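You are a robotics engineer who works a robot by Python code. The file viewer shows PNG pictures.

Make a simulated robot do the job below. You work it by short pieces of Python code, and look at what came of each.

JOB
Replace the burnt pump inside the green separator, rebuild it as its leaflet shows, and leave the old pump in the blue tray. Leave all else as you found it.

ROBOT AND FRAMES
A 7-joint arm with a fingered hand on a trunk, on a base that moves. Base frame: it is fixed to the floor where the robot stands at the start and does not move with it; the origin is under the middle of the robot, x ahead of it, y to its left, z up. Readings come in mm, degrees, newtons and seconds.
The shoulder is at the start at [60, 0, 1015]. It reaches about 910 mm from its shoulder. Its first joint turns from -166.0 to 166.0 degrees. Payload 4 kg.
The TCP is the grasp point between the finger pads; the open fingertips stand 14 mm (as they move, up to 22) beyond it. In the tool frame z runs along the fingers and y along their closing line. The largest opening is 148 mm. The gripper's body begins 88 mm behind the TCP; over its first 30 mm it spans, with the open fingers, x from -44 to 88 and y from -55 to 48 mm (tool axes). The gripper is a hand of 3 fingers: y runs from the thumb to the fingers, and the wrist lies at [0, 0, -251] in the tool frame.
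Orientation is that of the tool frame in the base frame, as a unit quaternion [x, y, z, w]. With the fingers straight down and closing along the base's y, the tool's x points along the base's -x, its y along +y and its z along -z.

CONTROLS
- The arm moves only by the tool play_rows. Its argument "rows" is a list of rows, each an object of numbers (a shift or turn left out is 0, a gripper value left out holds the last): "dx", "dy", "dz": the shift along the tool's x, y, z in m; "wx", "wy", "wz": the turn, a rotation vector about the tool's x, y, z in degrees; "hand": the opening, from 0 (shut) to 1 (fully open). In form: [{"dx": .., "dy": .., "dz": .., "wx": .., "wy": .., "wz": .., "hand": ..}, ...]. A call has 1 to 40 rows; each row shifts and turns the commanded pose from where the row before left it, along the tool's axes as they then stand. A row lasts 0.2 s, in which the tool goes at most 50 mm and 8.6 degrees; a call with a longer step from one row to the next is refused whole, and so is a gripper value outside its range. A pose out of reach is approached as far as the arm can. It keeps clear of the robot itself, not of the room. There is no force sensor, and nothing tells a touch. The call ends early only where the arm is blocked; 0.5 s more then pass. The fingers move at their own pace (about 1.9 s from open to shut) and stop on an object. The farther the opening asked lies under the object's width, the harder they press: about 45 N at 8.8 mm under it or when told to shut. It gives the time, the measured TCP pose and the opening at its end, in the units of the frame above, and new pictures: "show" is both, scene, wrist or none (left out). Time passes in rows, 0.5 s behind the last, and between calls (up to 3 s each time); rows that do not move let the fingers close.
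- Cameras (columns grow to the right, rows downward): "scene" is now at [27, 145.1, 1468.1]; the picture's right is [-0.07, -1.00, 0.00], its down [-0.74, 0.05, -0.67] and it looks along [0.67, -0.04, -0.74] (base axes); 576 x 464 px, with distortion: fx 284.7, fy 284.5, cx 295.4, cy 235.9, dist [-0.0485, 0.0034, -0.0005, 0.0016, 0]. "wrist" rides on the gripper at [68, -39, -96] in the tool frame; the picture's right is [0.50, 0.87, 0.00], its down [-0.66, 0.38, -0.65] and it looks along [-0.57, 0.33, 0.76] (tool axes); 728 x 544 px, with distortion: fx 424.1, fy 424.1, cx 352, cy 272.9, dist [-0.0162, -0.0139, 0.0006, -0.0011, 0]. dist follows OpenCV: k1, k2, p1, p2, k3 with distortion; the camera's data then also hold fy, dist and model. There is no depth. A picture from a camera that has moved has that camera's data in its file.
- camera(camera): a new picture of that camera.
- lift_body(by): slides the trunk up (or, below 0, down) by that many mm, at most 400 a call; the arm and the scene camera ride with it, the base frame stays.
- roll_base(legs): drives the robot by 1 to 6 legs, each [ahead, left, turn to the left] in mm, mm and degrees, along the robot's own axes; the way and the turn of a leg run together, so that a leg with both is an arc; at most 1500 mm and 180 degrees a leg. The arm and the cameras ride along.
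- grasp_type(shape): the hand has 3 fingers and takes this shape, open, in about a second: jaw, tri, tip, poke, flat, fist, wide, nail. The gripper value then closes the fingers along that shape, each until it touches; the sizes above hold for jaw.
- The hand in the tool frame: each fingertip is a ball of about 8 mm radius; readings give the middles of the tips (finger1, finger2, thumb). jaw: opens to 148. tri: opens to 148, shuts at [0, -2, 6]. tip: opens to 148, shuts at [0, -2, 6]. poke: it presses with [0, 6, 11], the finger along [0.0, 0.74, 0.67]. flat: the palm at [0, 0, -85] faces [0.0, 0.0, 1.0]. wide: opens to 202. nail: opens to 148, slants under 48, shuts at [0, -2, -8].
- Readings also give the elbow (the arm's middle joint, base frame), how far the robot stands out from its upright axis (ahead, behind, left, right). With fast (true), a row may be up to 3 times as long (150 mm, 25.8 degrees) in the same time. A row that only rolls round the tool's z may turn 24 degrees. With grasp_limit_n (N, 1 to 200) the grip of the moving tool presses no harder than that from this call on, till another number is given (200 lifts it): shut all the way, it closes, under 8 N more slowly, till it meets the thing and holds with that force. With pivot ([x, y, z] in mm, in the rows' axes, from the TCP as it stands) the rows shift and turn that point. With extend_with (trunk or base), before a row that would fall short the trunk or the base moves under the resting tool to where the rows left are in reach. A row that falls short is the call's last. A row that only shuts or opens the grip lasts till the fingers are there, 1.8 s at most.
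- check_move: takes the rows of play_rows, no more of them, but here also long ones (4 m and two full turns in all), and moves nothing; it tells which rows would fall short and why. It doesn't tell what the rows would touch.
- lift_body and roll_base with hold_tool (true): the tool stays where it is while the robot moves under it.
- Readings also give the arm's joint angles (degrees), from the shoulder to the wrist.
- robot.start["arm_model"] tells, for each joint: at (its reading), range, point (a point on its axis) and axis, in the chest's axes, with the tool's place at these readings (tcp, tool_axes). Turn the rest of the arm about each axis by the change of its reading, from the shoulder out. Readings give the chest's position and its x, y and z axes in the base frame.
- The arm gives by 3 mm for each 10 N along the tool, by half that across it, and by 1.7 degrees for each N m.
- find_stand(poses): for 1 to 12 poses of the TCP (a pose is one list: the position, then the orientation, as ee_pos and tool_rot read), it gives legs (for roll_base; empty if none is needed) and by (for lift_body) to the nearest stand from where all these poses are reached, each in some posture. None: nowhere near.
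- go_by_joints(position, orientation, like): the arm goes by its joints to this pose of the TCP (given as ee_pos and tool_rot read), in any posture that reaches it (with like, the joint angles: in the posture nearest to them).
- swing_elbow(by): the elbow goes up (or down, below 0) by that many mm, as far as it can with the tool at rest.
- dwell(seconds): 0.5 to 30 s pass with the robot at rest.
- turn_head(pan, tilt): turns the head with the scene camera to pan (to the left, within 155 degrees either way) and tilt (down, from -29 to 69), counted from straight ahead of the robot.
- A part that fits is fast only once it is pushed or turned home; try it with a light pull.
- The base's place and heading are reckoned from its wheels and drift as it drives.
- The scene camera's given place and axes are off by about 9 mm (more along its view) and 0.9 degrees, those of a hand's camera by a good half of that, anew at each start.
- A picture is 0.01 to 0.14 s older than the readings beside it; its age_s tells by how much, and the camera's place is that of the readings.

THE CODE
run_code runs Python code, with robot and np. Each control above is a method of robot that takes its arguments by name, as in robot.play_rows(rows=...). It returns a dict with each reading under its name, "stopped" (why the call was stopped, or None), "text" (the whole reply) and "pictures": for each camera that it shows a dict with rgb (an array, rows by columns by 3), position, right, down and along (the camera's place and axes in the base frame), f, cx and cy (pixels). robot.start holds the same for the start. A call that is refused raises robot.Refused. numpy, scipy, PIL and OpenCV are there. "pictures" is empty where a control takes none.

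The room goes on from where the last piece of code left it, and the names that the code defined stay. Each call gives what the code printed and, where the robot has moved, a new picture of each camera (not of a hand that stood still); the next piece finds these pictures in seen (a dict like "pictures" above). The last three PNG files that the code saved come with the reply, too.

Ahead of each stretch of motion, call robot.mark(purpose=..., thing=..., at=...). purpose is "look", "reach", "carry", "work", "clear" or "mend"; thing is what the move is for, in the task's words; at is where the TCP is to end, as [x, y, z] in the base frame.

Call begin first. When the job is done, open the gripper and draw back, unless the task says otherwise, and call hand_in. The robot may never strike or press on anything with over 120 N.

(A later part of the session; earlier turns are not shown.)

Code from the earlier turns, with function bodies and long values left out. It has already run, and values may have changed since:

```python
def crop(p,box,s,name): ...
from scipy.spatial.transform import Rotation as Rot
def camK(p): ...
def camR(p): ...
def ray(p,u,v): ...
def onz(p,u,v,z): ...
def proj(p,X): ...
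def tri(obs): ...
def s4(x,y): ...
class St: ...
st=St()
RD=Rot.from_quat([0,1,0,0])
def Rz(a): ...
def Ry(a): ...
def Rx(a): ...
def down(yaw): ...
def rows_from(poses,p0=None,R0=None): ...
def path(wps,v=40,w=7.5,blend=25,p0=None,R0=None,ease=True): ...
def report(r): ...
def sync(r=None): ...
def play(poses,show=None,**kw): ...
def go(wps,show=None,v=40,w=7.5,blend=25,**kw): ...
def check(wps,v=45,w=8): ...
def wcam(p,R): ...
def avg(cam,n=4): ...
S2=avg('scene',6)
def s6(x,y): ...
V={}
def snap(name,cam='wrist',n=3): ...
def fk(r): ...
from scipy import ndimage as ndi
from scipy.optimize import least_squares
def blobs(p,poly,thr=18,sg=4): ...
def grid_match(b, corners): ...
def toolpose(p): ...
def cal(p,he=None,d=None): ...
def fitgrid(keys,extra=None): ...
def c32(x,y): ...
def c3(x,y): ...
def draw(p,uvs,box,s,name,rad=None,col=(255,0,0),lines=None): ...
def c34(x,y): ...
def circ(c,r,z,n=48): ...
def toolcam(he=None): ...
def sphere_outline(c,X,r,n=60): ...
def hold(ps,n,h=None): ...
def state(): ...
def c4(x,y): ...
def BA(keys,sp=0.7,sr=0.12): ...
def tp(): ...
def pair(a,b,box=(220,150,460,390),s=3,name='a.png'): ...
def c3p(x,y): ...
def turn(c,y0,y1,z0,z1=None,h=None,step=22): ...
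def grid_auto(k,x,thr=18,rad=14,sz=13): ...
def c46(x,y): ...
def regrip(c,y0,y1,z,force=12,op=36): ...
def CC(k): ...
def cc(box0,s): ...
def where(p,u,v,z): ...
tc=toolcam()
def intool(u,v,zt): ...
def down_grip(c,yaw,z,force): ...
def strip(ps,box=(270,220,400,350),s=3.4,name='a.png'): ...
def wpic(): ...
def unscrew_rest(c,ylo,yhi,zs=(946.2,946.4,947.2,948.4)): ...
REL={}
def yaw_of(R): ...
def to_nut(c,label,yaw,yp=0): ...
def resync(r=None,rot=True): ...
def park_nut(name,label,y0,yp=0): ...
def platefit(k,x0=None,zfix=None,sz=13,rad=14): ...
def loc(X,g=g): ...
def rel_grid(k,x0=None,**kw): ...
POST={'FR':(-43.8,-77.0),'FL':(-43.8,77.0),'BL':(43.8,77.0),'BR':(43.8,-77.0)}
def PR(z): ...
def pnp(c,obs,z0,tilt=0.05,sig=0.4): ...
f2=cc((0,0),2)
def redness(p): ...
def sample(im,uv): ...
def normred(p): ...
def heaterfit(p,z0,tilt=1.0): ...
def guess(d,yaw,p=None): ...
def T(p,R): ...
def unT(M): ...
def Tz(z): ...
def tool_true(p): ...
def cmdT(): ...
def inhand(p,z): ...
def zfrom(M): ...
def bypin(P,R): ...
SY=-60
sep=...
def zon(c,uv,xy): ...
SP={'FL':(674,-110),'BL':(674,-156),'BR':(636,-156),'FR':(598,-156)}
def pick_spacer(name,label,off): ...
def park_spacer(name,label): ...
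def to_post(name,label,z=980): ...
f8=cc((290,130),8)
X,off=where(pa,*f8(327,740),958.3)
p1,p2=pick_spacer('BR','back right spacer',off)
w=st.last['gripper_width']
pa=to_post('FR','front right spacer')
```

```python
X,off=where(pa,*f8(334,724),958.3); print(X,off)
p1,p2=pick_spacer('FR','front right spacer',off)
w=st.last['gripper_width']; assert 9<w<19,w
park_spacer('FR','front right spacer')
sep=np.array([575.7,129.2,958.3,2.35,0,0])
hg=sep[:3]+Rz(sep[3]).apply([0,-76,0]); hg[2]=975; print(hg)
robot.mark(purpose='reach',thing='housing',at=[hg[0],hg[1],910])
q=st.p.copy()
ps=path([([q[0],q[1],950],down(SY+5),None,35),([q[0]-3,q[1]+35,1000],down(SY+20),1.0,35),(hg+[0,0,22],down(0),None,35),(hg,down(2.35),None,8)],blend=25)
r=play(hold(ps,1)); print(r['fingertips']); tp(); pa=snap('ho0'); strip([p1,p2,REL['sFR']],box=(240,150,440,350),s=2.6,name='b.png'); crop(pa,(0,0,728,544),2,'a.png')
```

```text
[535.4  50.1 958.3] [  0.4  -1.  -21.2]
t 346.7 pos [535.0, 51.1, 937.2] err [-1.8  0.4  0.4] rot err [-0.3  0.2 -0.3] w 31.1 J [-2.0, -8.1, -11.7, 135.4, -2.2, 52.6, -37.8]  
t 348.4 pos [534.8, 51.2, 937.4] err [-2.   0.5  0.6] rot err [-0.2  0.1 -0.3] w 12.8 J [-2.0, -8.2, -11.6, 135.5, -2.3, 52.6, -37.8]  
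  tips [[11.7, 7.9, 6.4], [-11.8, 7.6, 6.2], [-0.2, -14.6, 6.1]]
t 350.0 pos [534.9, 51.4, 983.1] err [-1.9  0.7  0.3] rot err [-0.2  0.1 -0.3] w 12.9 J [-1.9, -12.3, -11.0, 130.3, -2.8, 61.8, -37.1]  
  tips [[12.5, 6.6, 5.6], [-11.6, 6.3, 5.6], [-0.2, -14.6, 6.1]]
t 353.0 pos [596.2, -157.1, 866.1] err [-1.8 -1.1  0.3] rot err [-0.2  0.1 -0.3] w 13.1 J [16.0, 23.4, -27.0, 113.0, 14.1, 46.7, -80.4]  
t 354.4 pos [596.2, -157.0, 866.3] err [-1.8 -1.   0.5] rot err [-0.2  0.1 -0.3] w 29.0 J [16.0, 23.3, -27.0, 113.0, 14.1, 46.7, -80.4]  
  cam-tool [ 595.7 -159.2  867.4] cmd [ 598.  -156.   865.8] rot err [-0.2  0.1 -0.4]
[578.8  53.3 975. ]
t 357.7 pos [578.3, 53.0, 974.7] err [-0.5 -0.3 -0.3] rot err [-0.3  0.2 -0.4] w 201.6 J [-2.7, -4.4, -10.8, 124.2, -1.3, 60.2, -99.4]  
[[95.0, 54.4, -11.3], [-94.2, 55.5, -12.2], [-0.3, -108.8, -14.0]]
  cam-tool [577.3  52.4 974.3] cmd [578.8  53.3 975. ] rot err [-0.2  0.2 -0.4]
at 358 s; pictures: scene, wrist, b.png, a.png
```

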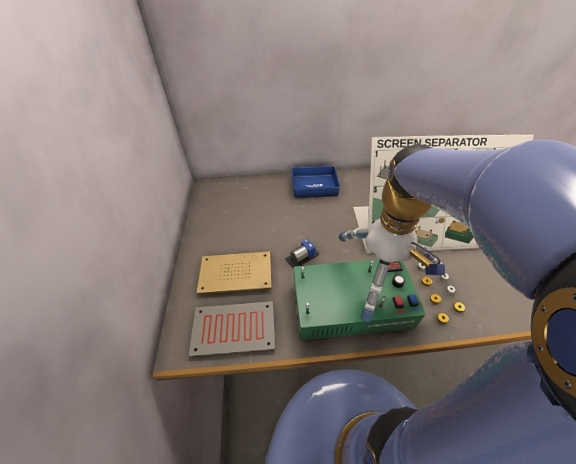

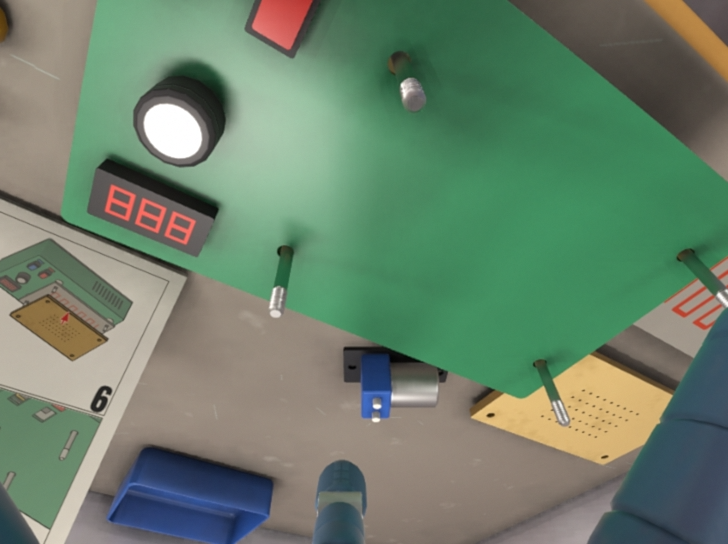

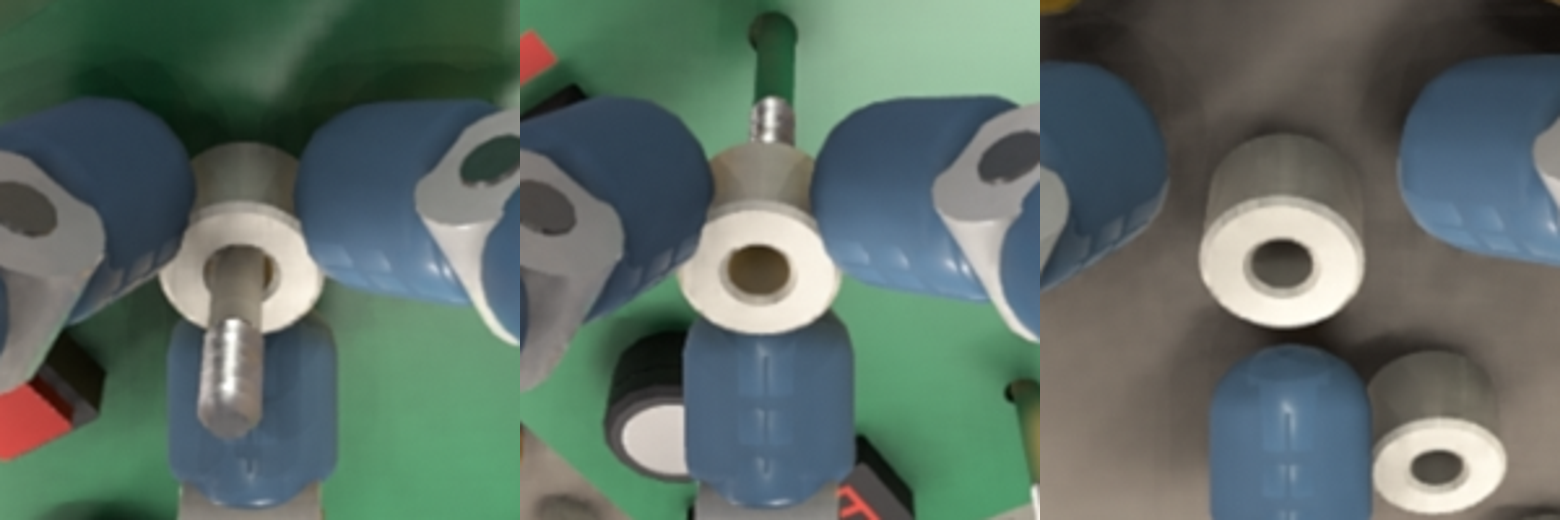

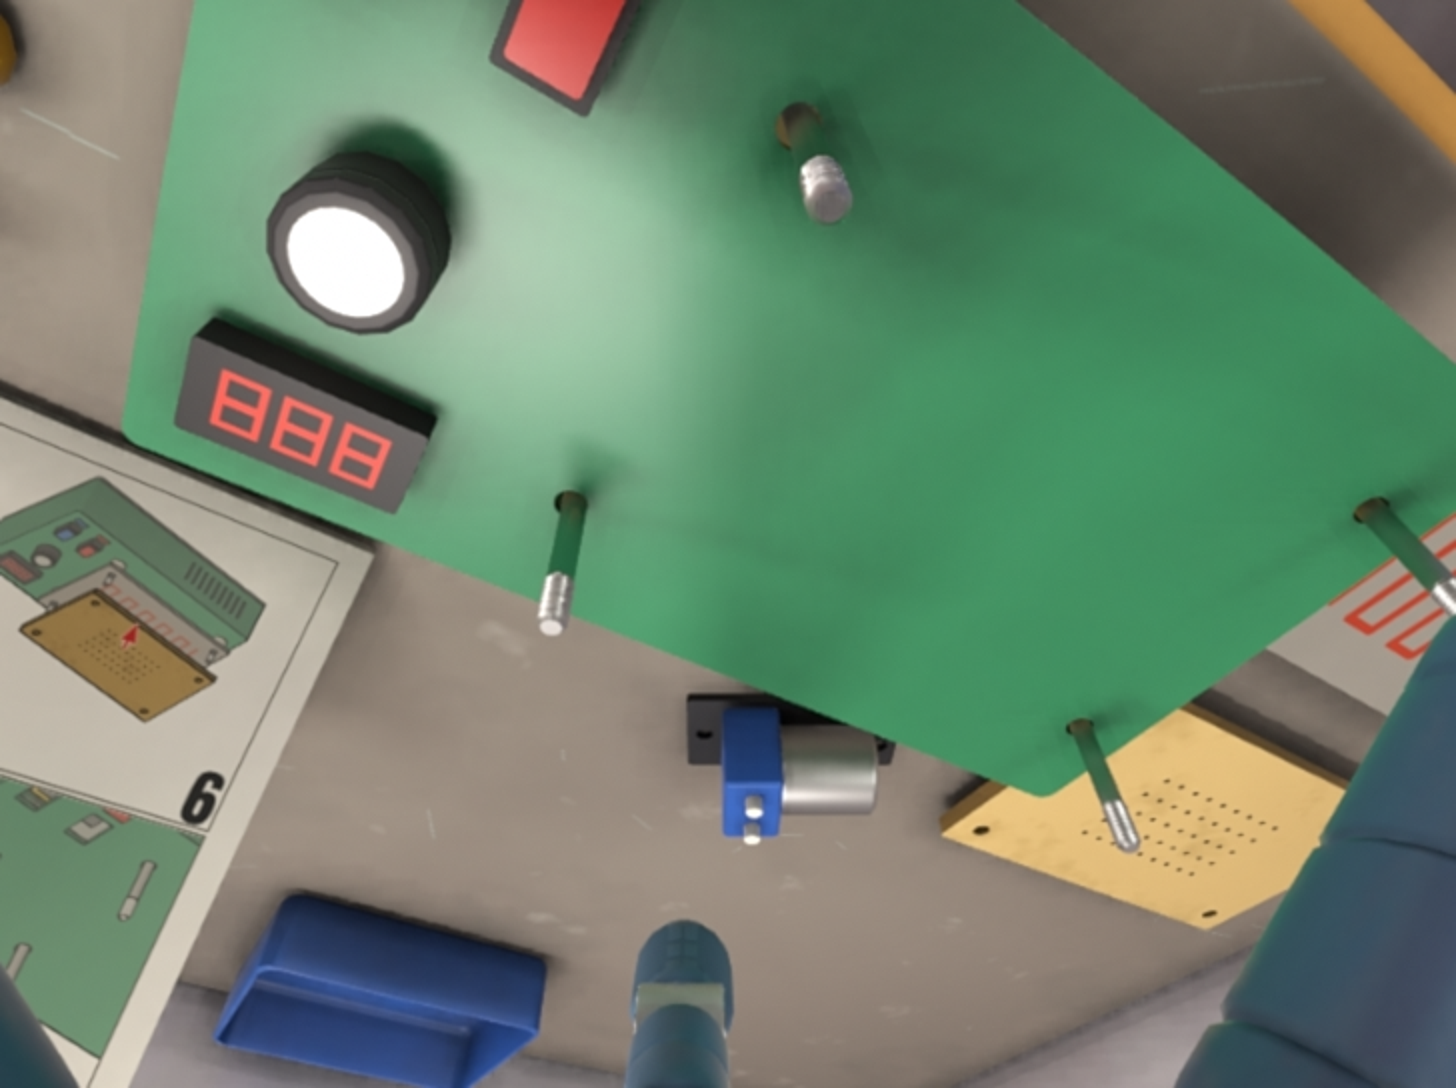

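```python
a,b=toolpose(pa); st.R=Rot.from_rotvec((b*st.R.inv()).as_rotvec()*0.8)*st.R
Ca=cal(pa)
sep=pnp(Ca,[((*POST['FR'],0),f2(829,202)),((*POST['BR'],0),f2(551,627)),((*POST['BL'],0),f2(1129,844))],sep,tilt=0.15)
ho=pnp(Ca,[((*POST['FR'],0),f2(798,126)),((*POST['BR'],0),f2(570,502)),((*POST['BL'],0),f2(1080,727)),((*POST['FL'],0),f2(1372,512))],sep-[0,0,37,0,0,0],tilt=0.15)
for nm,q in {'front':(1100,70),'front2':(1400,316),'back':(400,549),'back2':(900,738),'right':(185,60),'right2':(135,350),'left':(1250,660)}.items(): print(nm,loc(onz(Ca,*f2(*q),ho[2]),ho))
print('knob',loc(onz(Ca,*f2(345,261),ho[2]+15.5),ho),'hole dia',np.linalg.norm(onz(Ca,*f2(776,128),ho[2])-onz(Ca,*f2(821,124),ho[2])))
e=np.array([73.7,43.2,0]);e/=np.linalg.norm(e); nrm=np.array([e[1],-e[0],0])
o,d_=ray(tc,690,118); X=o+d_*(10-o@nrm)/(d_@nrm); print('DIP at r85.4',round(X@e,1),round(X[2],1))
```

```text
pnp [573.84 128.75 958.38   2.31  -0.26  -0.16] res px 0.84
pnp [574.05 128.06 922.35   2.33   0.19   0.08] res px 0.37
front [-74.4 -41.5   0. ]
front2 [-74.7  38.4   0. ]
back [  74.9 -104.8    0. ]
back2 [72.8 36.9  0. ]
right [  -4.9 -163.9    0. ]
right2 [  51.7 -163.8    0. ]
left [ 2.  95.3  0. ]
knob [   5.9 -130.9   15.5] hole dia 7.169782891750286
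DIP at r85.4 81.0 -20.0
at 358 s; pictures: none, as the robot has not moved
```

```python
ho[4:]=0
TH=T(np.array([0,-75.5,-10.5]),RD)
gp,gR=unT(cmdT()@np.linalg.inv(tool_true(pa))@Tz(ho)@TH); gR=down(yaw_of(gR)); print(gp,yaw_of(gR))
r=play(hold(path([(gp+[0,0,20],gR,None,16),(gp,gR,None,9)],blend=3),1)); tp(); pb=snap('ho1')
r=play(hold(hold([],1,0.0),3),grasp_limit_n=25); print(r['fingertips']); tp(); pc=snap('ho2')
robot.mark(purpose='carry',thing='housing',at=[590,-362,905])
r=play(path([(gp+[0,-0.7,13],gR,None)],v=4)); print(r['fingertips']); tp(); pd=snap('ho3')
pair(pc,pd,box=(0,0,728,544),s=1.25)
```

```text
[578.6  53.5 912.5] 2.3995255804221736
t 359.6 pos [577.0, 52.7, 913.2] err [-1.6 -0.8  0.7] rot err [-0.2  0.2  0. ] w 201.6 J [-2.4, 1.4, -11.1, 130.6, -0.1, 48.2, -101.0]  
  cam-tool [576.7  53.6 911.4] cmd [578.6  53.5 912.5] rot err [-0.2  0.2  0.1]
t 361.6 pos [577.5, 49.0, 915.9] err [-1.1 -4.5  3.4] rot err [-0.1 -0.1 -0.2] w 171.5 J [-2.1, 1.1, -11.4, 130.4, 0.0, 48.4, -101.5]  
[[78.9, 40.8, 0.0], [-81.5, 41.0, -1.4], [0.4, -89.4, 0.1]]
  cam-tool [578.2  49.2 914.9] cmd [578.6  53.5 912.5] rot err [-0.1 -0.1 -0.1]
t 363.0 pos [577.2, 49.2, 922.5] err [-1.4 -3.6 -3. ] rot err [ 0.1  0.1 -0.1] w 168.4 J [-2.0, 0.1, -11.4, 129.6, 0.1, 50.3, -101.7]  
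[[79.1, 40.3, 1.5], [-80.1, 41.1, -0.5], [0.5, -89.2, 0.1]]
  cam-tool [578.4  49.9 923.7] cmd [578.6  52.8 925.5] rot err [0.1 0.  0. ]
at 363 s; pictures: scene, wrist, a.png
```

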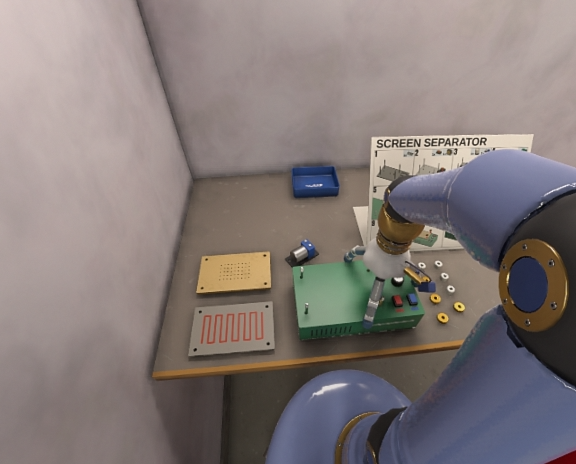

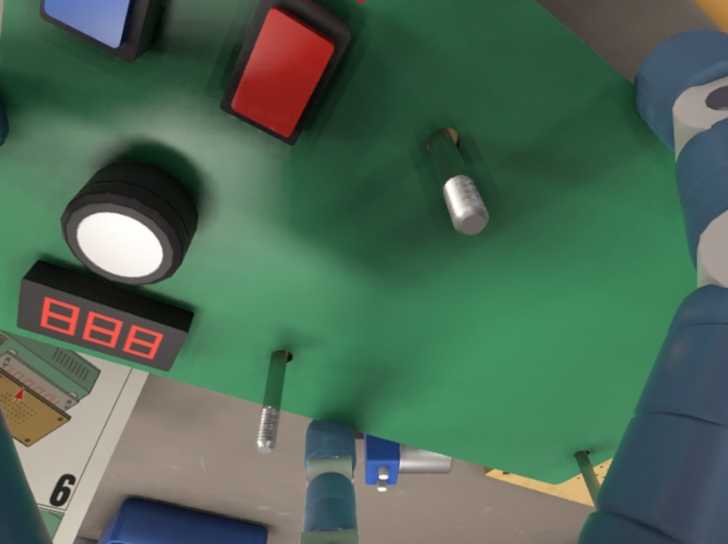

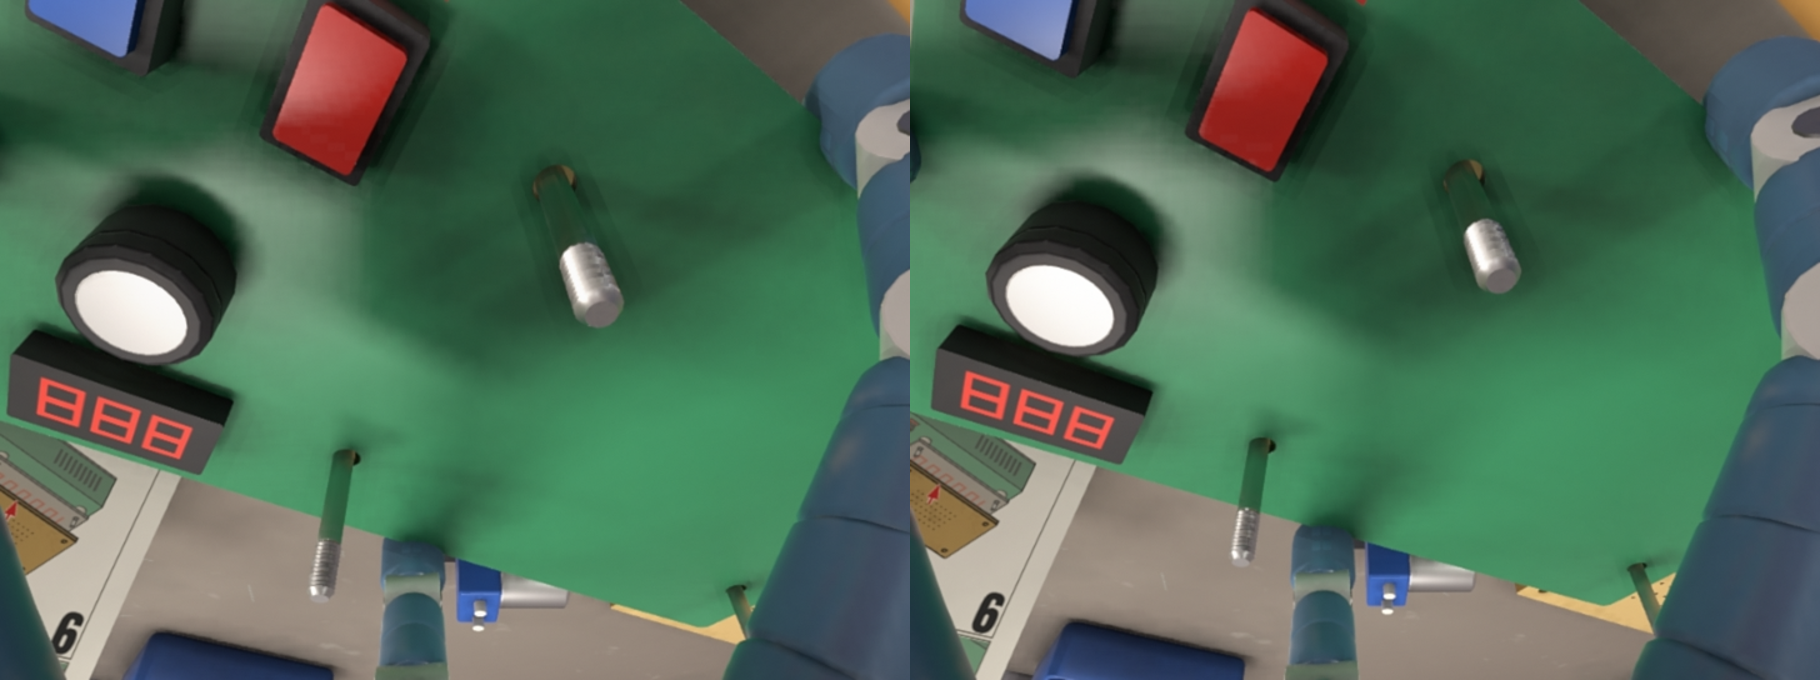

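```python
def centroid(p,uv,kind,rad):
    a=p['rgb'].astype(float); u,v=uv; R_,G_,B_=a[...,0],a[...,1],a[...,2]
    yy,xx=np.mgrid[:a.shape[0],:a.shape[1]]; win=(xx-u)**2+(yy-v)**2<rad*rad
    if kind=='white': m=(a.min(2)>115)&(a.max(2)-a.min(2)<28)
    else: m=(R_-G_>45)&(R_-B_>40)
    lab,n=ndi.label(ndi.binary_fill_holes(ndi.binary_closing(m&win)))
    if n==0: return None
    cs=np.array(ndi.center_of_mass(lab>0,lab,range(1,n+1)))[:,::-1]; ar=ndi.sum(lab>0,lab,range(1,n+1)); d=np.linalg.norm(cs-uv,axis=1)+1e3*(ar<60); i=d.argmin()
    ys,xs=np.where(lab==i+1)
    if d[i]>rad or ys.min()==0 or xs.min()==0: return None
    return cs[i]
def edge_pts(p,c,M,A,B,n=14,rng=12):
    a=p['rgb'].astype(float); g=(a[...,1]-a[...,0])/(a.sum(2)+30); out=[]; bl=a[...,2]-a[...,1]
    for s in np.linspace(0,1,n):
        L=np.array(A)*(1-s)+np.array(B)*s; dl=(np.array(B)-A)/np.linalg.norm(np.array(B)-A); inw=np.array([0,-34,0])-L; inw-=dl*(inw@dl); inw/=np.linalg.norm(inw)
        W=lambda q:(M@np.r_[q,1])[:3]; u0,u1,u2=proj(c,[W(L),W(L+dl),W(L+inw)])
        t=(u1-u0)/np.linalg.norm(u1-u0); nn=np.array([-t[1],t[0]]); nn*=np.sign(nn@(u2-u0))
        if np.linalg.norm(u0-[364,272])>460: continue
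        ss=np.arange(-rng,rng+.1,0.5); pts=u0+np.outer(ss,nn); pr=np.mean([sample(g,pts+t*k) for k in(-2,-1,0,1,2)],0); pb_=sample(bl,pts)
        if not np.isfinite(pr).all() or pb_.max()>4: continue
        lo,hi=pr[:4].mean(),pr[-4:].mean()
        if hi<0.05 or lo>0.02: continue
        k=np.argmax(np.gradient(ndi.gaussian_filter1d(pr,1.5))); kk=slice(max(k-4,0),k+5); gr=np.clip(np.gradient(pr)[kk],0,None); s0=(gr*ss[kk]).sum()/gr.sum()
        out.append((L,dl,u0+nn*s0))
    return out
ho1p=V['ho1']; crop(ho1p,(0,0,728,544),2,'a.png')
```

```text
at 363 s; pictures: a.png
```

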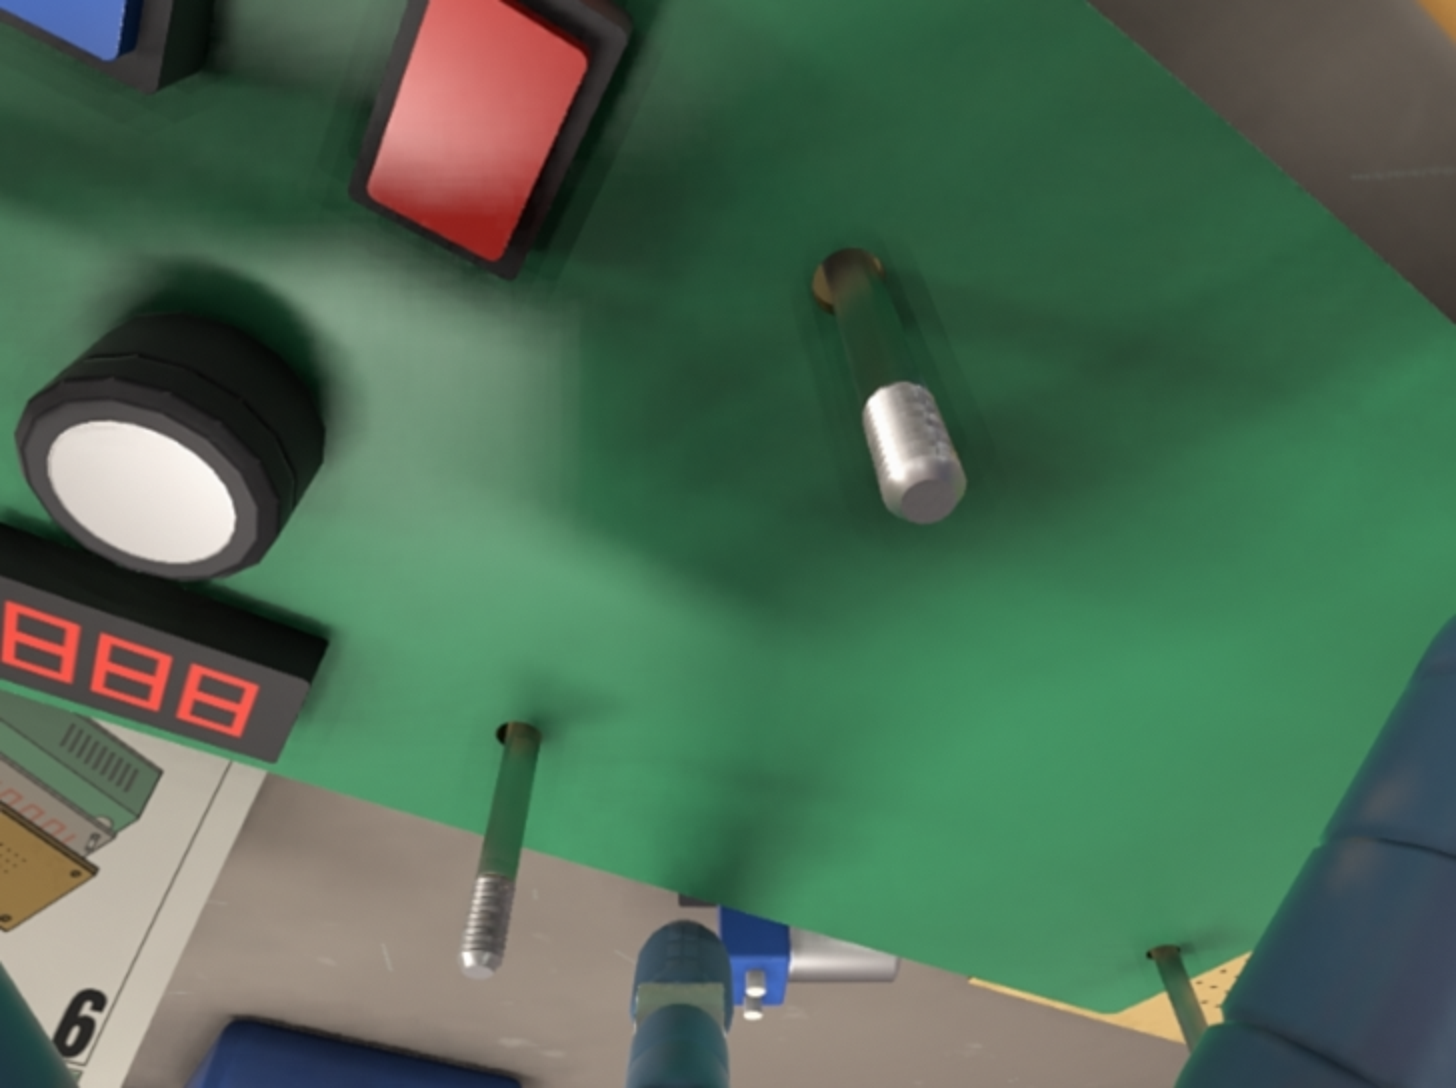

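```python
Cb=cal(ho1p)
ho1=pnp(Cb,[((*POST['FR'],0),f2(849,283)),((*POST['BR'],0),f2(519,735)),((*POST['BL'],0),f2(1164,954))],ho,tilt=0.12)
ho0=pnp(Ca,[((*POST['FR'],0),f2(798,126)),((*POST['BR'],0),f2(570,502)),((*POST['BL'],0),f2(1080,727)),((*POST['FL'],0),f2(1372,512))],ho,tilt=0.12)
def incam(c,z):
    M=np.linalg.inv(Tz(z)); d=dict(c); d['position']=(M@np.r_[c['position'],1])[:3]
    for k in('right','down','along'): d[k]=M[:3,:3]@c[k]
    return d
A_,B_=incam(Ca,ho0),incam(Cb,ho1); HM={}
for nm,kind,qa,qb,rad in(('knob','white',(172,130),(71,245),62),('d2','red',(150,215),(65,336),26),('d3','red',(180,228),(108,350),26)):
    ua,ub=centroid(V['ho0'],np.array(qa),kind,rad if kind=='white' else 22),centroid(ho1p,np.array(qb),kind,rad); X,e=tri([(A_,*ua),(B_,*ub)]); HM[nm]=(X,kind,rad); print(nm,X,e)
HM['d1']=(2*HM['d2'][0]-HM['d3'][0],'red',26)
EDG={'front':[(-74.4,-70,0),(-74.4,60,0)],'back':[(74.3,-95,0),(74.3,85,0)],'left':[(-40,95.3,0),(65,95.3,0)],'right':[(-50,-164,0),(60,-164,0)]}
for nm,(A,B) in EDG.items():
    ax=0 if nm in('front','back') else 1
    for p_,c_,z_,cl in((V['ho0'],Ca,ho0,A_),(ho1p,Cb,ho1,B_)):
        E=edge_pts(p_,c_,Tz(z_),A,B); print(nm,np.array([onz(cl,*e[2],0)[ax] for e in E]))
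```

```text
pnp [573.49 128.68 921.44   2.34   0.21  -0.02] res px 0.39
pnp [574.03 128.05 922.39   2.32   0.15   0.06] res px 0.45
knob [   5.2 -130.5   16.5] [0.4, 0.4]
d2 [  47.9 -130.7    8. ] [0.1, 0.1]
d3 [  47.9 -119.3    7.9] [0.1, 0.1]
front [-74.5 -74.5 -74.6 -74.6 -74.7 -74.8 -74.8 -74.8 -74.7 -74.5 -74.5]
front [-74.5 -74.5 -74.6 -74.6 -74.6]
back [74.7 74.7 74.6 74.6 74.6 76.5 76.6 75.7 74.4 74.6 75.5 74. ]
back [74.6 74.6 74.6 74.4 74.6 74.3 74.  74.2 74.3 73.8 73.8 73.8]
left [93.5 93.5 93.8 93.8 94.2 94.1 95.1 94.1 93.7 93.7 93.9 93.9]
left [93.3 93.3]
right [-164.3 -164.3 -164.3 -164.3 -164.3 -164.2 -164.2 -164.2 -164.2]
right []
at 363 s; pictures: none, as the robot has not moved
```

```python
EDG={'front':[(-74.55,-70,0),(-74.55,60,0)],'back':[(74.5,-95,0),(74.0,85,0)],'left':[(-40,93.6,0),(65,93.6,0)],'right':[(-50,-164.3,0),(60,-164.3,0)]}
def housefit(p,z0,holes={},tilt=3.0,verbose=True):
    c=cal(p); z=np.array(z0,float)
    for it in range(3):
        M=Tz(z); pts=[]
        for nm,(X,kind,rad) in HM.items():
            uv=proj(c,[(M@np.r_[X,1])[:3]])[0]
            if not(0<uv[0]<728 and 0<uv[1]<544): continue
            if it==0 and nm[0]=='d': continue
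            q=centroid(p,uv,kind,rad+(25 if it==0 else 0))
            if q is not None and (it==0 or np.linalg.norm(q-uv)<9): pts.append((X,q,0.3))
        for k,q in holes.items(): pts.append((np.r_[POST[k],0],np.array(q),0.35))
        E=sum([edge_pts(p,c,M,A,B,rng=16 if it==0 else 7) for A,B in EDG.values()],[])
        def res(z):
            M=Tz(z); W=lambda q:np.atleast_2d(q)@M[:3,:3].T+M[:3,3]; o=[((proj(c,W(X))[0]-q)/s) for X,q,s in pts]
            if E:
                L=np.array([e[0] for e in E]); D=np.array([e[1] for e in E]); U=np.array([e[2] for e in E]); u0=proj(c,W(L)); t=proj(c,W(L+D))-u0; t/=np.linalg.norm(t,axis=1)[:,None]
                o.append(((U-u0)[:,0]*t[:,1]-(U-u0)[:,1]*t[:,0])/0.6)
            return np.concatenate(o+[(z[4:]-np.array(z0[4:]))/tilt])
        s=least_squares(res,z,loss='soft_l1'); z=s.x
    sd=np.sqrt(np.diag(np.linalg.inv(s.jac.T@s.jac)))
    if verbose:
        with np.printoptions(precision=2): print('house',z,'sd',sd,'n',len(pts),len(E),'rms',np.sqrt(np.mean(s.fun**2)).round(2))
    return z
z=housefit(ho1p,ho1); M=inhand(ho1p,z)
z2=housefit(V['ho2'],ho1+[0,1,0,0,0,0],holes={'FR':(554/1.25,183/1.25)}); M2=inhand(V['ho2'],z2)
c_=cal(V['ho2']); u=centroid(V['ho2'],np.array([272,72]),'red',85); HM['red']=(onz(incam(c_,z2),*u,11.5),'red',85); print(HM['red'])
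z3=housefit(V['ho3'],z2+[0,1,5,0,0,0]); M3=inhand(V['ho3'],z3)
```

```text
house [573.26 128.29 921.22   2.56   0.27  -0.24] sd [0.09 0.1  0.12 0.09 0.05 0.11] n 4 21 rms 0.46
  in hand [  0.25  74.74 -10.09] [ 0.51 -0.41  0.09]
house [574.13 129.62 922.29   2.55   0.22  -0.21] sd [0.12 0.09 0.17 0.08 0.07 0.1 ] n 5 14 rms 0.89
  in hand [ 0.83 80.48 -7.54] [ 0.35 -0.11  0.23]
(array([ -42.8, -114.7,   11.5]), 'red', 85)
house [574.81 131.58 924.47   2.57  -1.04  -0.16] sd [0.08 0.04 0.13 0.04 0.04 0.08] n 5 15 rms 0.93
  in hand [ 0.18 81.73 -0.57] [-1.16 -0.2   0.15]
at 363 s; pictures: none, as the robot has not moved
```

```python
robot.mark(purpose='mend',thing='housing (slipping; seat it and grip deeper)',at=[578,54,906])
p=np.array([578.6,51.5,919.5])
r=play([(p+[0,0,3],gR,None),(p,gR,None),(p,gR,1.0)]); tp(); pa=snap('ho4'); z4=housefit(pa,z2); M=inhand(pa,z4)
TH=T(np.array([0,-75.0,-17.0]),RD); z4[4:]=0
gp,gR=unT(cmdT()@np.linalg.inv(tool_true(pa))@Tz(z4)@TH); gR=down(yaw_of(gR)); print(gp,yaw_of(gR))
assert np.linalg.norm(gp-[578.6,55,905.5])<7
r=play(hold(path([(gp,gR,None)],v=7),1)); tp(); pb=snap('ho5'); z5=housefit(pb,z4); M=inhand(pb,z5)
```

```text
t 365.0 pos [577.8, 51.3, 920.3] err [-0.8 -0.2  0.8] rot err [-0.2 -0.  -0.1] w 201.8 J [-2.2, 0.5, -11.2, 130.1, -0.1, 49.4, -101.3]  
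  cam-tool [577.2  51.5 919.9] cmd [578.6  51.5 919.5] rot err [-0.1  0.1 -0. ]
house [573.85 130.49 922.83   2.34   0.2   -0.02] sd [0.06 0.04 0.11 0.04 0.03 0.09] n 5 22 rms 0.7
  in hand [ 0.05 79.03 -3.1 ] [ 0.34 -0.08 -0.02]
[578.4  55.6 905.4] 2.382992959044719
t 366.1 pos [577.5, 54.5, 907.9] err [-0.9 -1.1  2.5] rot err [-0.2 -0.  -0.1] w 201.7 J [-2.4, 2.0, -10.9, 131.2, 0.3, 46.8, -101.1]  
  cam-tool [576.9  55.7 907. ] cmd [578.4  55.6 905.4] rot err [-0.2 -0.   0.1]
house [573.12 131.46 922.55   2.46   0.11  -0.27] sd [0.06 0.03 0.1  0.04 0.04 0.07] n 5 18 rms 4.52
  in hand [  0.49  75.83 -15.86] [ 0.32 -0.27 -0.02]
at 366 s; pictures: scene, wrist
```

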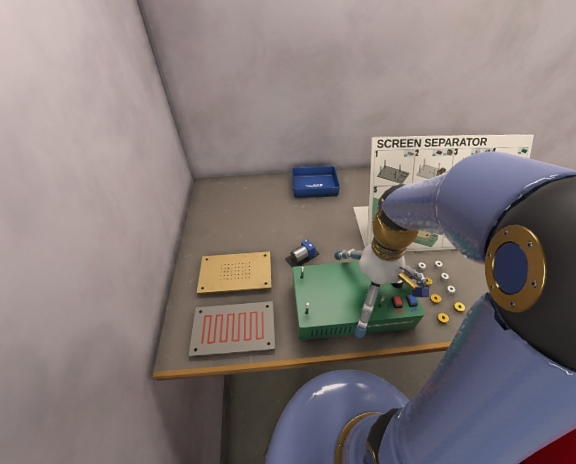

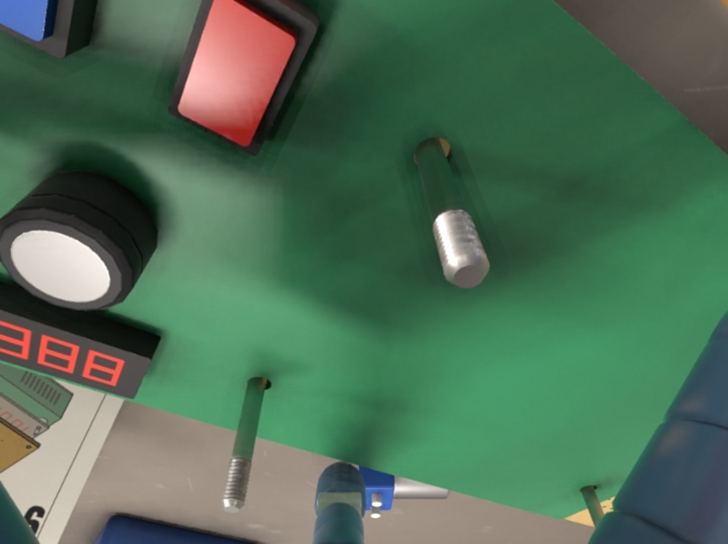

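```python
gp=st.p+[0.3,0,-1]
r=play([(gp,gR,None),(gp,gR,0.0)],grasp_limit_n=40); print(r['fingertips'])
r=play([(gp+Rz(2.4).apply([0,-y,0]),gR,None) for y in(2,4,5.5,6.5)]); print(r['fingertips']); tp(); pc=snap('ho6'); z6=housefit(pc,z5); M6=inhand(pc,z6)
```

```text
t 368.0 pos [577.4, 48.6, 907.7] err [-1.3 -7.   3.3] rot err [-0.3 -0.2 -0.2] w 154.4 J [-2.1, 2.0, -11.2, 131.1, 0.0, 46.8, -101.3]  
[[79.7, 36.1, -1.4], [-79.7, 35.2, 0.2], [0.0, -88.0, -0.1]]
t 369.2 pos [578.5, 43.6, 907.8] err [-0.4 -5.5  3.4] rot err [-0.9 -0.1  0. ] w 136.5 J [-1.8, 2.0, -11.5, 130.9, -0.7, 46.8, -101.4]  
[[79.9, 33.5, 0.2], [-80.4, 33.3, 0.4], [-0.2, -83.1, 2.5]]
  cam-tool [579.6  45.  908.7] cmd [578.9  49.1 904.4] rot err [-0.9 -0.1 -0.1]
house [574.79 131.17 923.36   2.47   0.17  -0.25] sd [0.12 0.04 0.17 0.04 0.05 0.09] n 5 11 rms 0.99
  in hand [  1.4   86.05 -16.08] [ 1.1  -0.19  0.23]
at 369 s; pictures: scene, wrist
```

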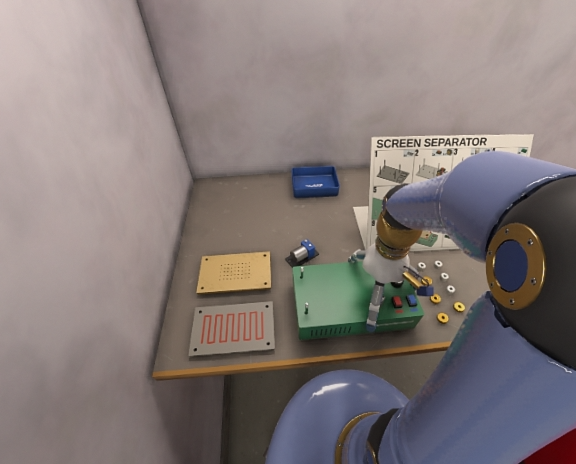

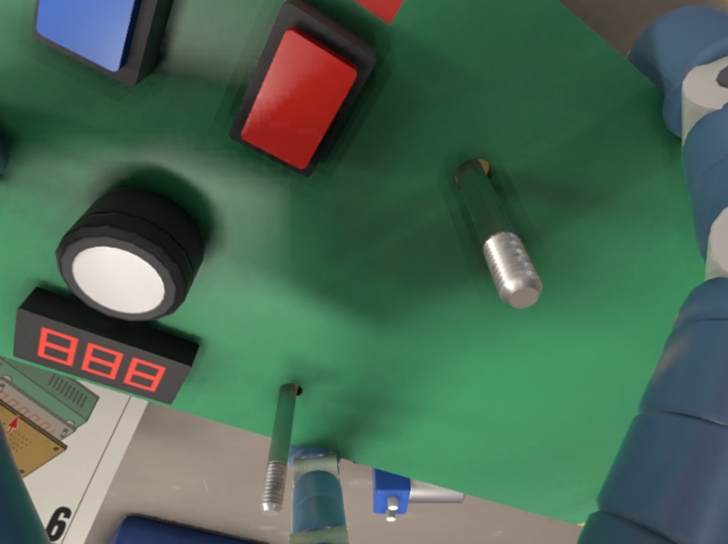

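```python
robot.mark(purpose='carry',thing='housing',at=[590,-365,900])
p=st.p.copy()
r=play([(p+Rz(2.4).apply([0,-y,zz]),gR,None) for y,zz in((3,1),(6,3),(8,6),(9,10),(9.5,14))]); print(r['fingertips']); tp(); pd=snap('ho7'); z7=housefit(pd,z6+[0,0,8,0,0,0]); M7=inhand(pd,z7)
```

```text
t 370.6 pos [577.6, 39.1, 916.2] err [-1.7 -0.5 -2.2] rot err [-0.6  0.1 -0.1] w 133.4 J [-0.9, 1.2, -12.2, 129.9, -0.4, 48.9, -103.2]  
[[80.0, 34.9, -0.1], [-80.4, 33.3, 0.4], [-0.3, -75.8, 4.1]]
  cam-tool [578.8  37.5 916.6] cmd [579.3  39.6 918.4] rot err [-0.6  0.2 -0.1]
house [573.74 130.2  930.74   2.47   1.07   0.06] sd [0.19 0.04 0.27 0.05 0.06 0.13] n 5 17 rms 1.42
  in hand [  1.44  92.66 -15.11] [ 1.69 -0.16  0.21]
at 371 s; pictures: scene, wrist
```

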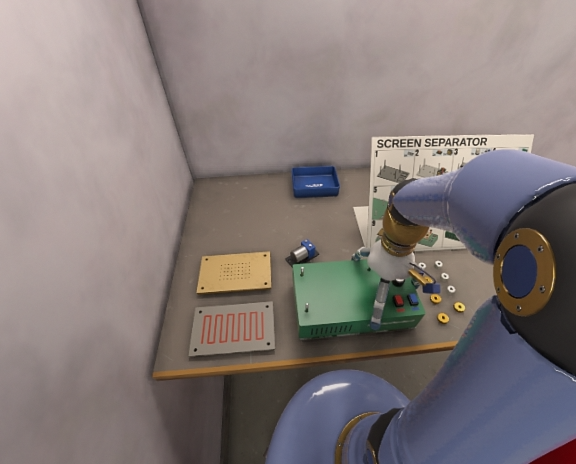

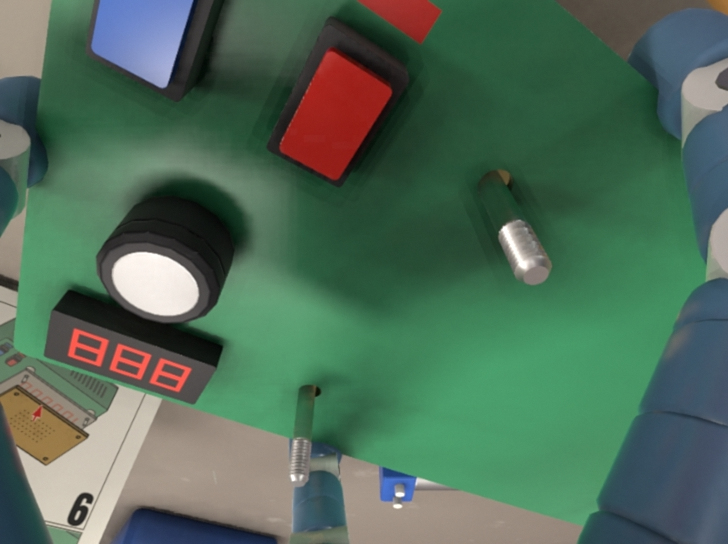

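```python
p=st.p.copy()
r=play([(p+Rz(2.4).apply([0,-y,zz]),gR,None) for y,zz in((0.7,4),(1.4,11),(2,18),(2.5,22))]); print(r['fingertips']); tp(); pe=snap('ho8'); z8=housefit(pe,zfrom(tool_true(pe)@M7)); M8=inhand(pe,z8)
```

```text
t 371.9 pos [577.7, 36.8, 938.6] err [-1.7 -0.3 -1.8] rot err [-0.5  0.1 -0.1] w 133.4 J [-0.8, -0.9, -12.1, 127.9, -0.9, 52.9, -102.9]  
[[80.0, 35.9, 0.3], [-78.5, 33.6, -0.3], [0.0, -74.9, 4.5]]
  cam-tool [577.6  35.9 937.8] cmd [579.4  37.1 940.4] rot err [-0.5  0.2 -0.2]
house [572.22 129.72 952.09   2.54   1.3    0.1 ] sd [0.2  0.04 0.28 0.05 0.06 0.13] n 5 16 rms 0.69
  in hand [  1.76  93.83 -15.1 ] [ 1.78 -0.07  0.31]
at 372 s; pictures: scene, wrist
```

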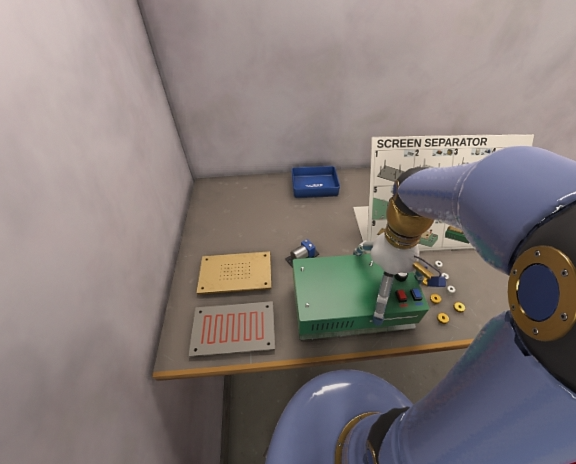

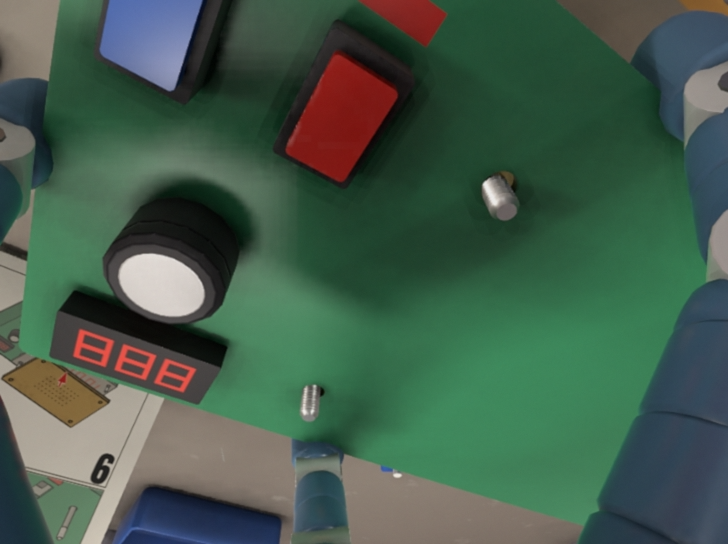

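```python
print('table right edge',onz(S2,576,277,851),onz(S2,545,236,851))
p=st.p.copy(); Rl=Rx(-1.0)*gR
check([(p+[0,0,90],Rl),([592,-384,1030],Rl),([592,-384,903],Rl)])
r=play(path([(p+[0,-0.7,14],gR,None,6),(p+[0,-2.5,88],Rl,None,18)],blend=3)); print(r['fingertips']); tp(); pe=snap('ho9'); z9=housefit(pe,zfrom(tool_true(pe)@M8)); M9=inhand(pe,z9)
crop(avg('scene'),(270,220,460,360),6,'a.png')
```

```text
table right edge [ 592.6 -531.9  851. ] [ 740.3 -540.9  851. ]
every row is in reach
fingertips at the last pose, as now bent (base frame): [[511.0, -352.0, 903.0], [670.0, -347.0, 903.0], [596.0, -460.0, 901.0]]
t 374.0 pos [578.5, 34.3, 1028.4] err [-0.9 -0.3 -0. ] rot err [-0.4 -0.1 -0.1] w 145.9 J [-1.1, -7.3, -11.1, 117.1, -3.0, 69.7, -101.3]  
[[79.7, 36.3, -1.4], [-79.3, 34.6, -0.6], [0.0, -74.9, 4.5]]
  cam-tool [ 579.6   34.4 1027.2] cmd [ 579.4   34.6 1028.4] rot err [-0.4 -0.1 -0. ]
house [ 573.37  129.08 1039.4     2.86    0.12   -0.08] sd [0.19 0.03 0.26 0.05 0.06 0.13] n 5 17 rms 0.66
  in hand [  2.31  94.49 -14.55] [ 1.56 -0.02  0.52]
at 374 s; pictures: scene, wrist, a.png
```

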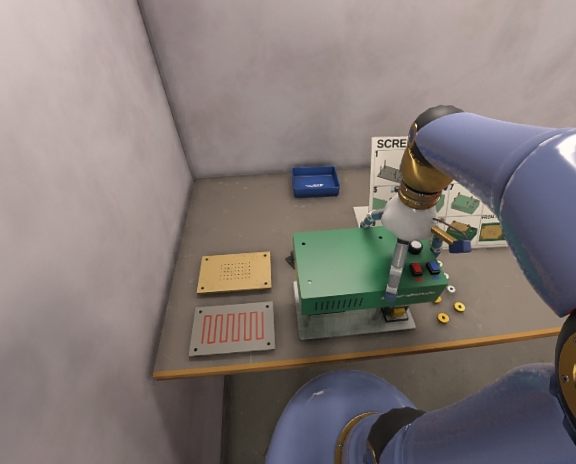

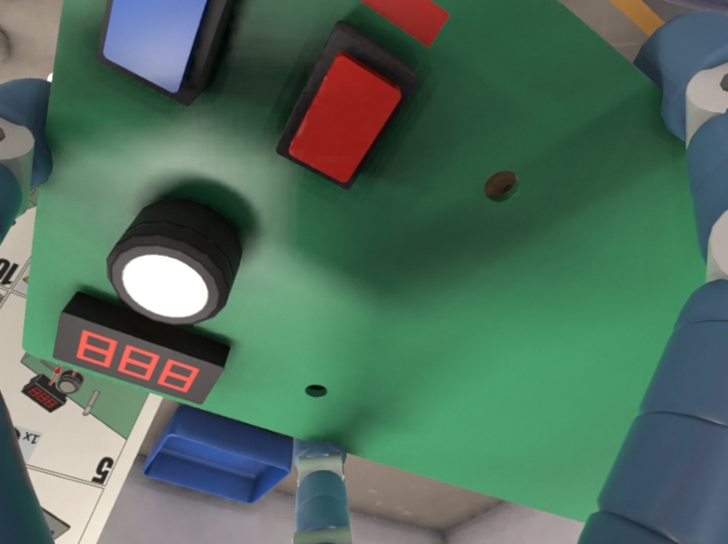

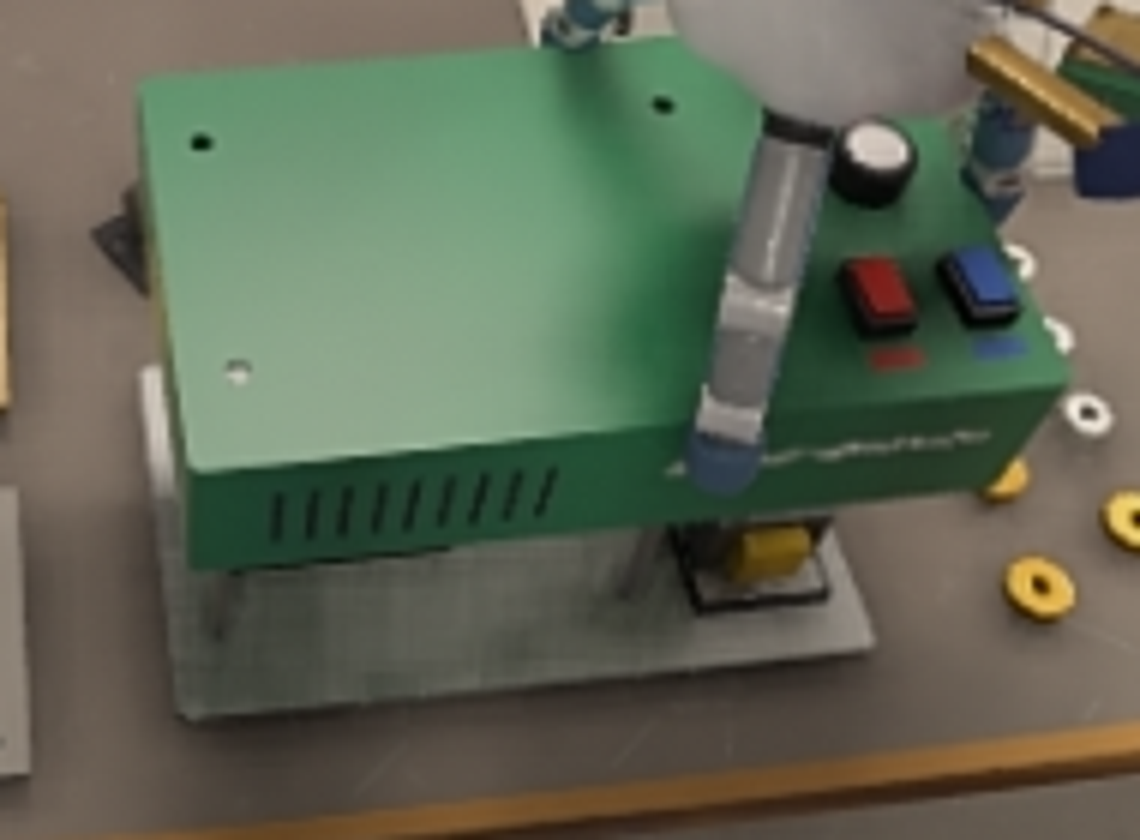

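```python
HP=np.array([594,-384.0])
r=go([([HP[0],HP[1],1026],Rl,None,42),([HP[0],HP[1],925],Rl,None,28),([HP[0],HP[1],908],Rl,None,8)],blend=35); print(r['fingertips']); tp(); pe=snap('ho10'); z10=housefit(pe,zfrom(tool_true(pe)@M9)); M10=inhand(pe,z10)
```

```text
t 378.5 pos [593.9, -384.0, 907.8] err [-0.1  0.  -0.2] rot err [-0.1 -0.   0. ] w 144.8 J [41.1, 46.9, -28.3, 65.7, 20.9, 71.2, -160.4]  
[[79.7, 36.3, -1.4], [-79.3, 34.6, -0.6], [0.0, -74.9, 4.5]]
  cam-tool [ 595.1 -383.3  907.7] cmd [ 594. -384.  908.] rot err [-0.1 -0.   0. ]
house [ 588.76 -288.32  919.94    2.96    0.01    0.03] sd [0.16 0.03 0.24 0.04 0.06 0.11] n 5 15 rms 0.78
  in hand [  2.33  94.87 -14.06] [1.13 0.01 0.56]
at 379 s; pictures: scene, wrist
```

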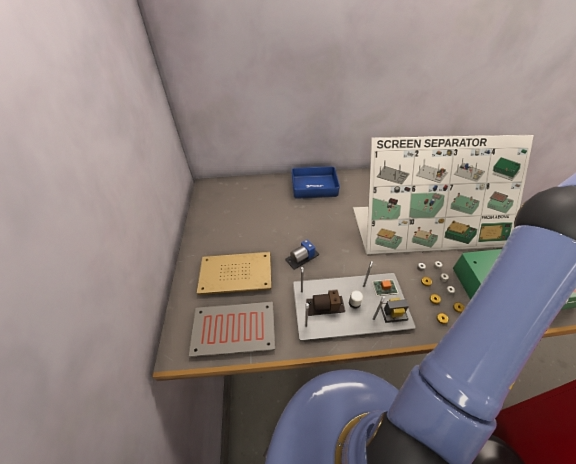

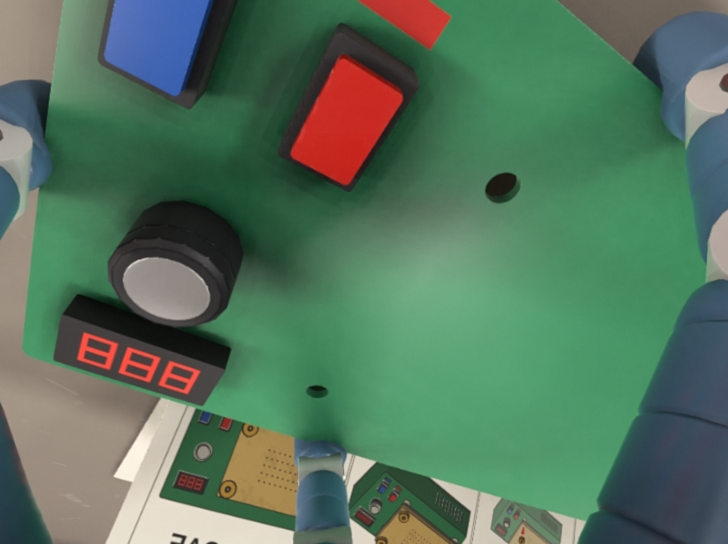

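```python
r=play([(np.array([HP[0],HP[1],zz]),Rl,None) for zz in(905.5,903,901.5)]); tp(); pe=snap('ho11'); z11=housefit(pe,zfrom(tool_true(pe)@M10)); M11=inhand(pe,z11)
Sb=avg('scene',6); crop(Sb,(270,230,430,350),9,'a.png')
```

```text
t 379.6 pos [593.9, -383.9, 901.6] err [-0.1  0.1  0.1] rot err [-0.1 -0.   0. ] w 144.8 J [41.2, 47.2, -28.1, 66.2, 21.0, 70.4, -160.6]  
  cam-tool [ 594.8 -384.4  901.7] cmd [ 594.  -384.   901.5] rot err [-0.2 -0.  -0. ]
house [ 588.54 -289.43  913.69    2.92   -0.12    0.04] sd [0.17 0.03 0.24 0.04 0.06 0.11] n 5 14 rms 0.82
  in hand [  2.31  94.88 -14.  ] [ 1.11 -0.    0.56]
at 380 s; pictures: scene, wrist, a.png
```

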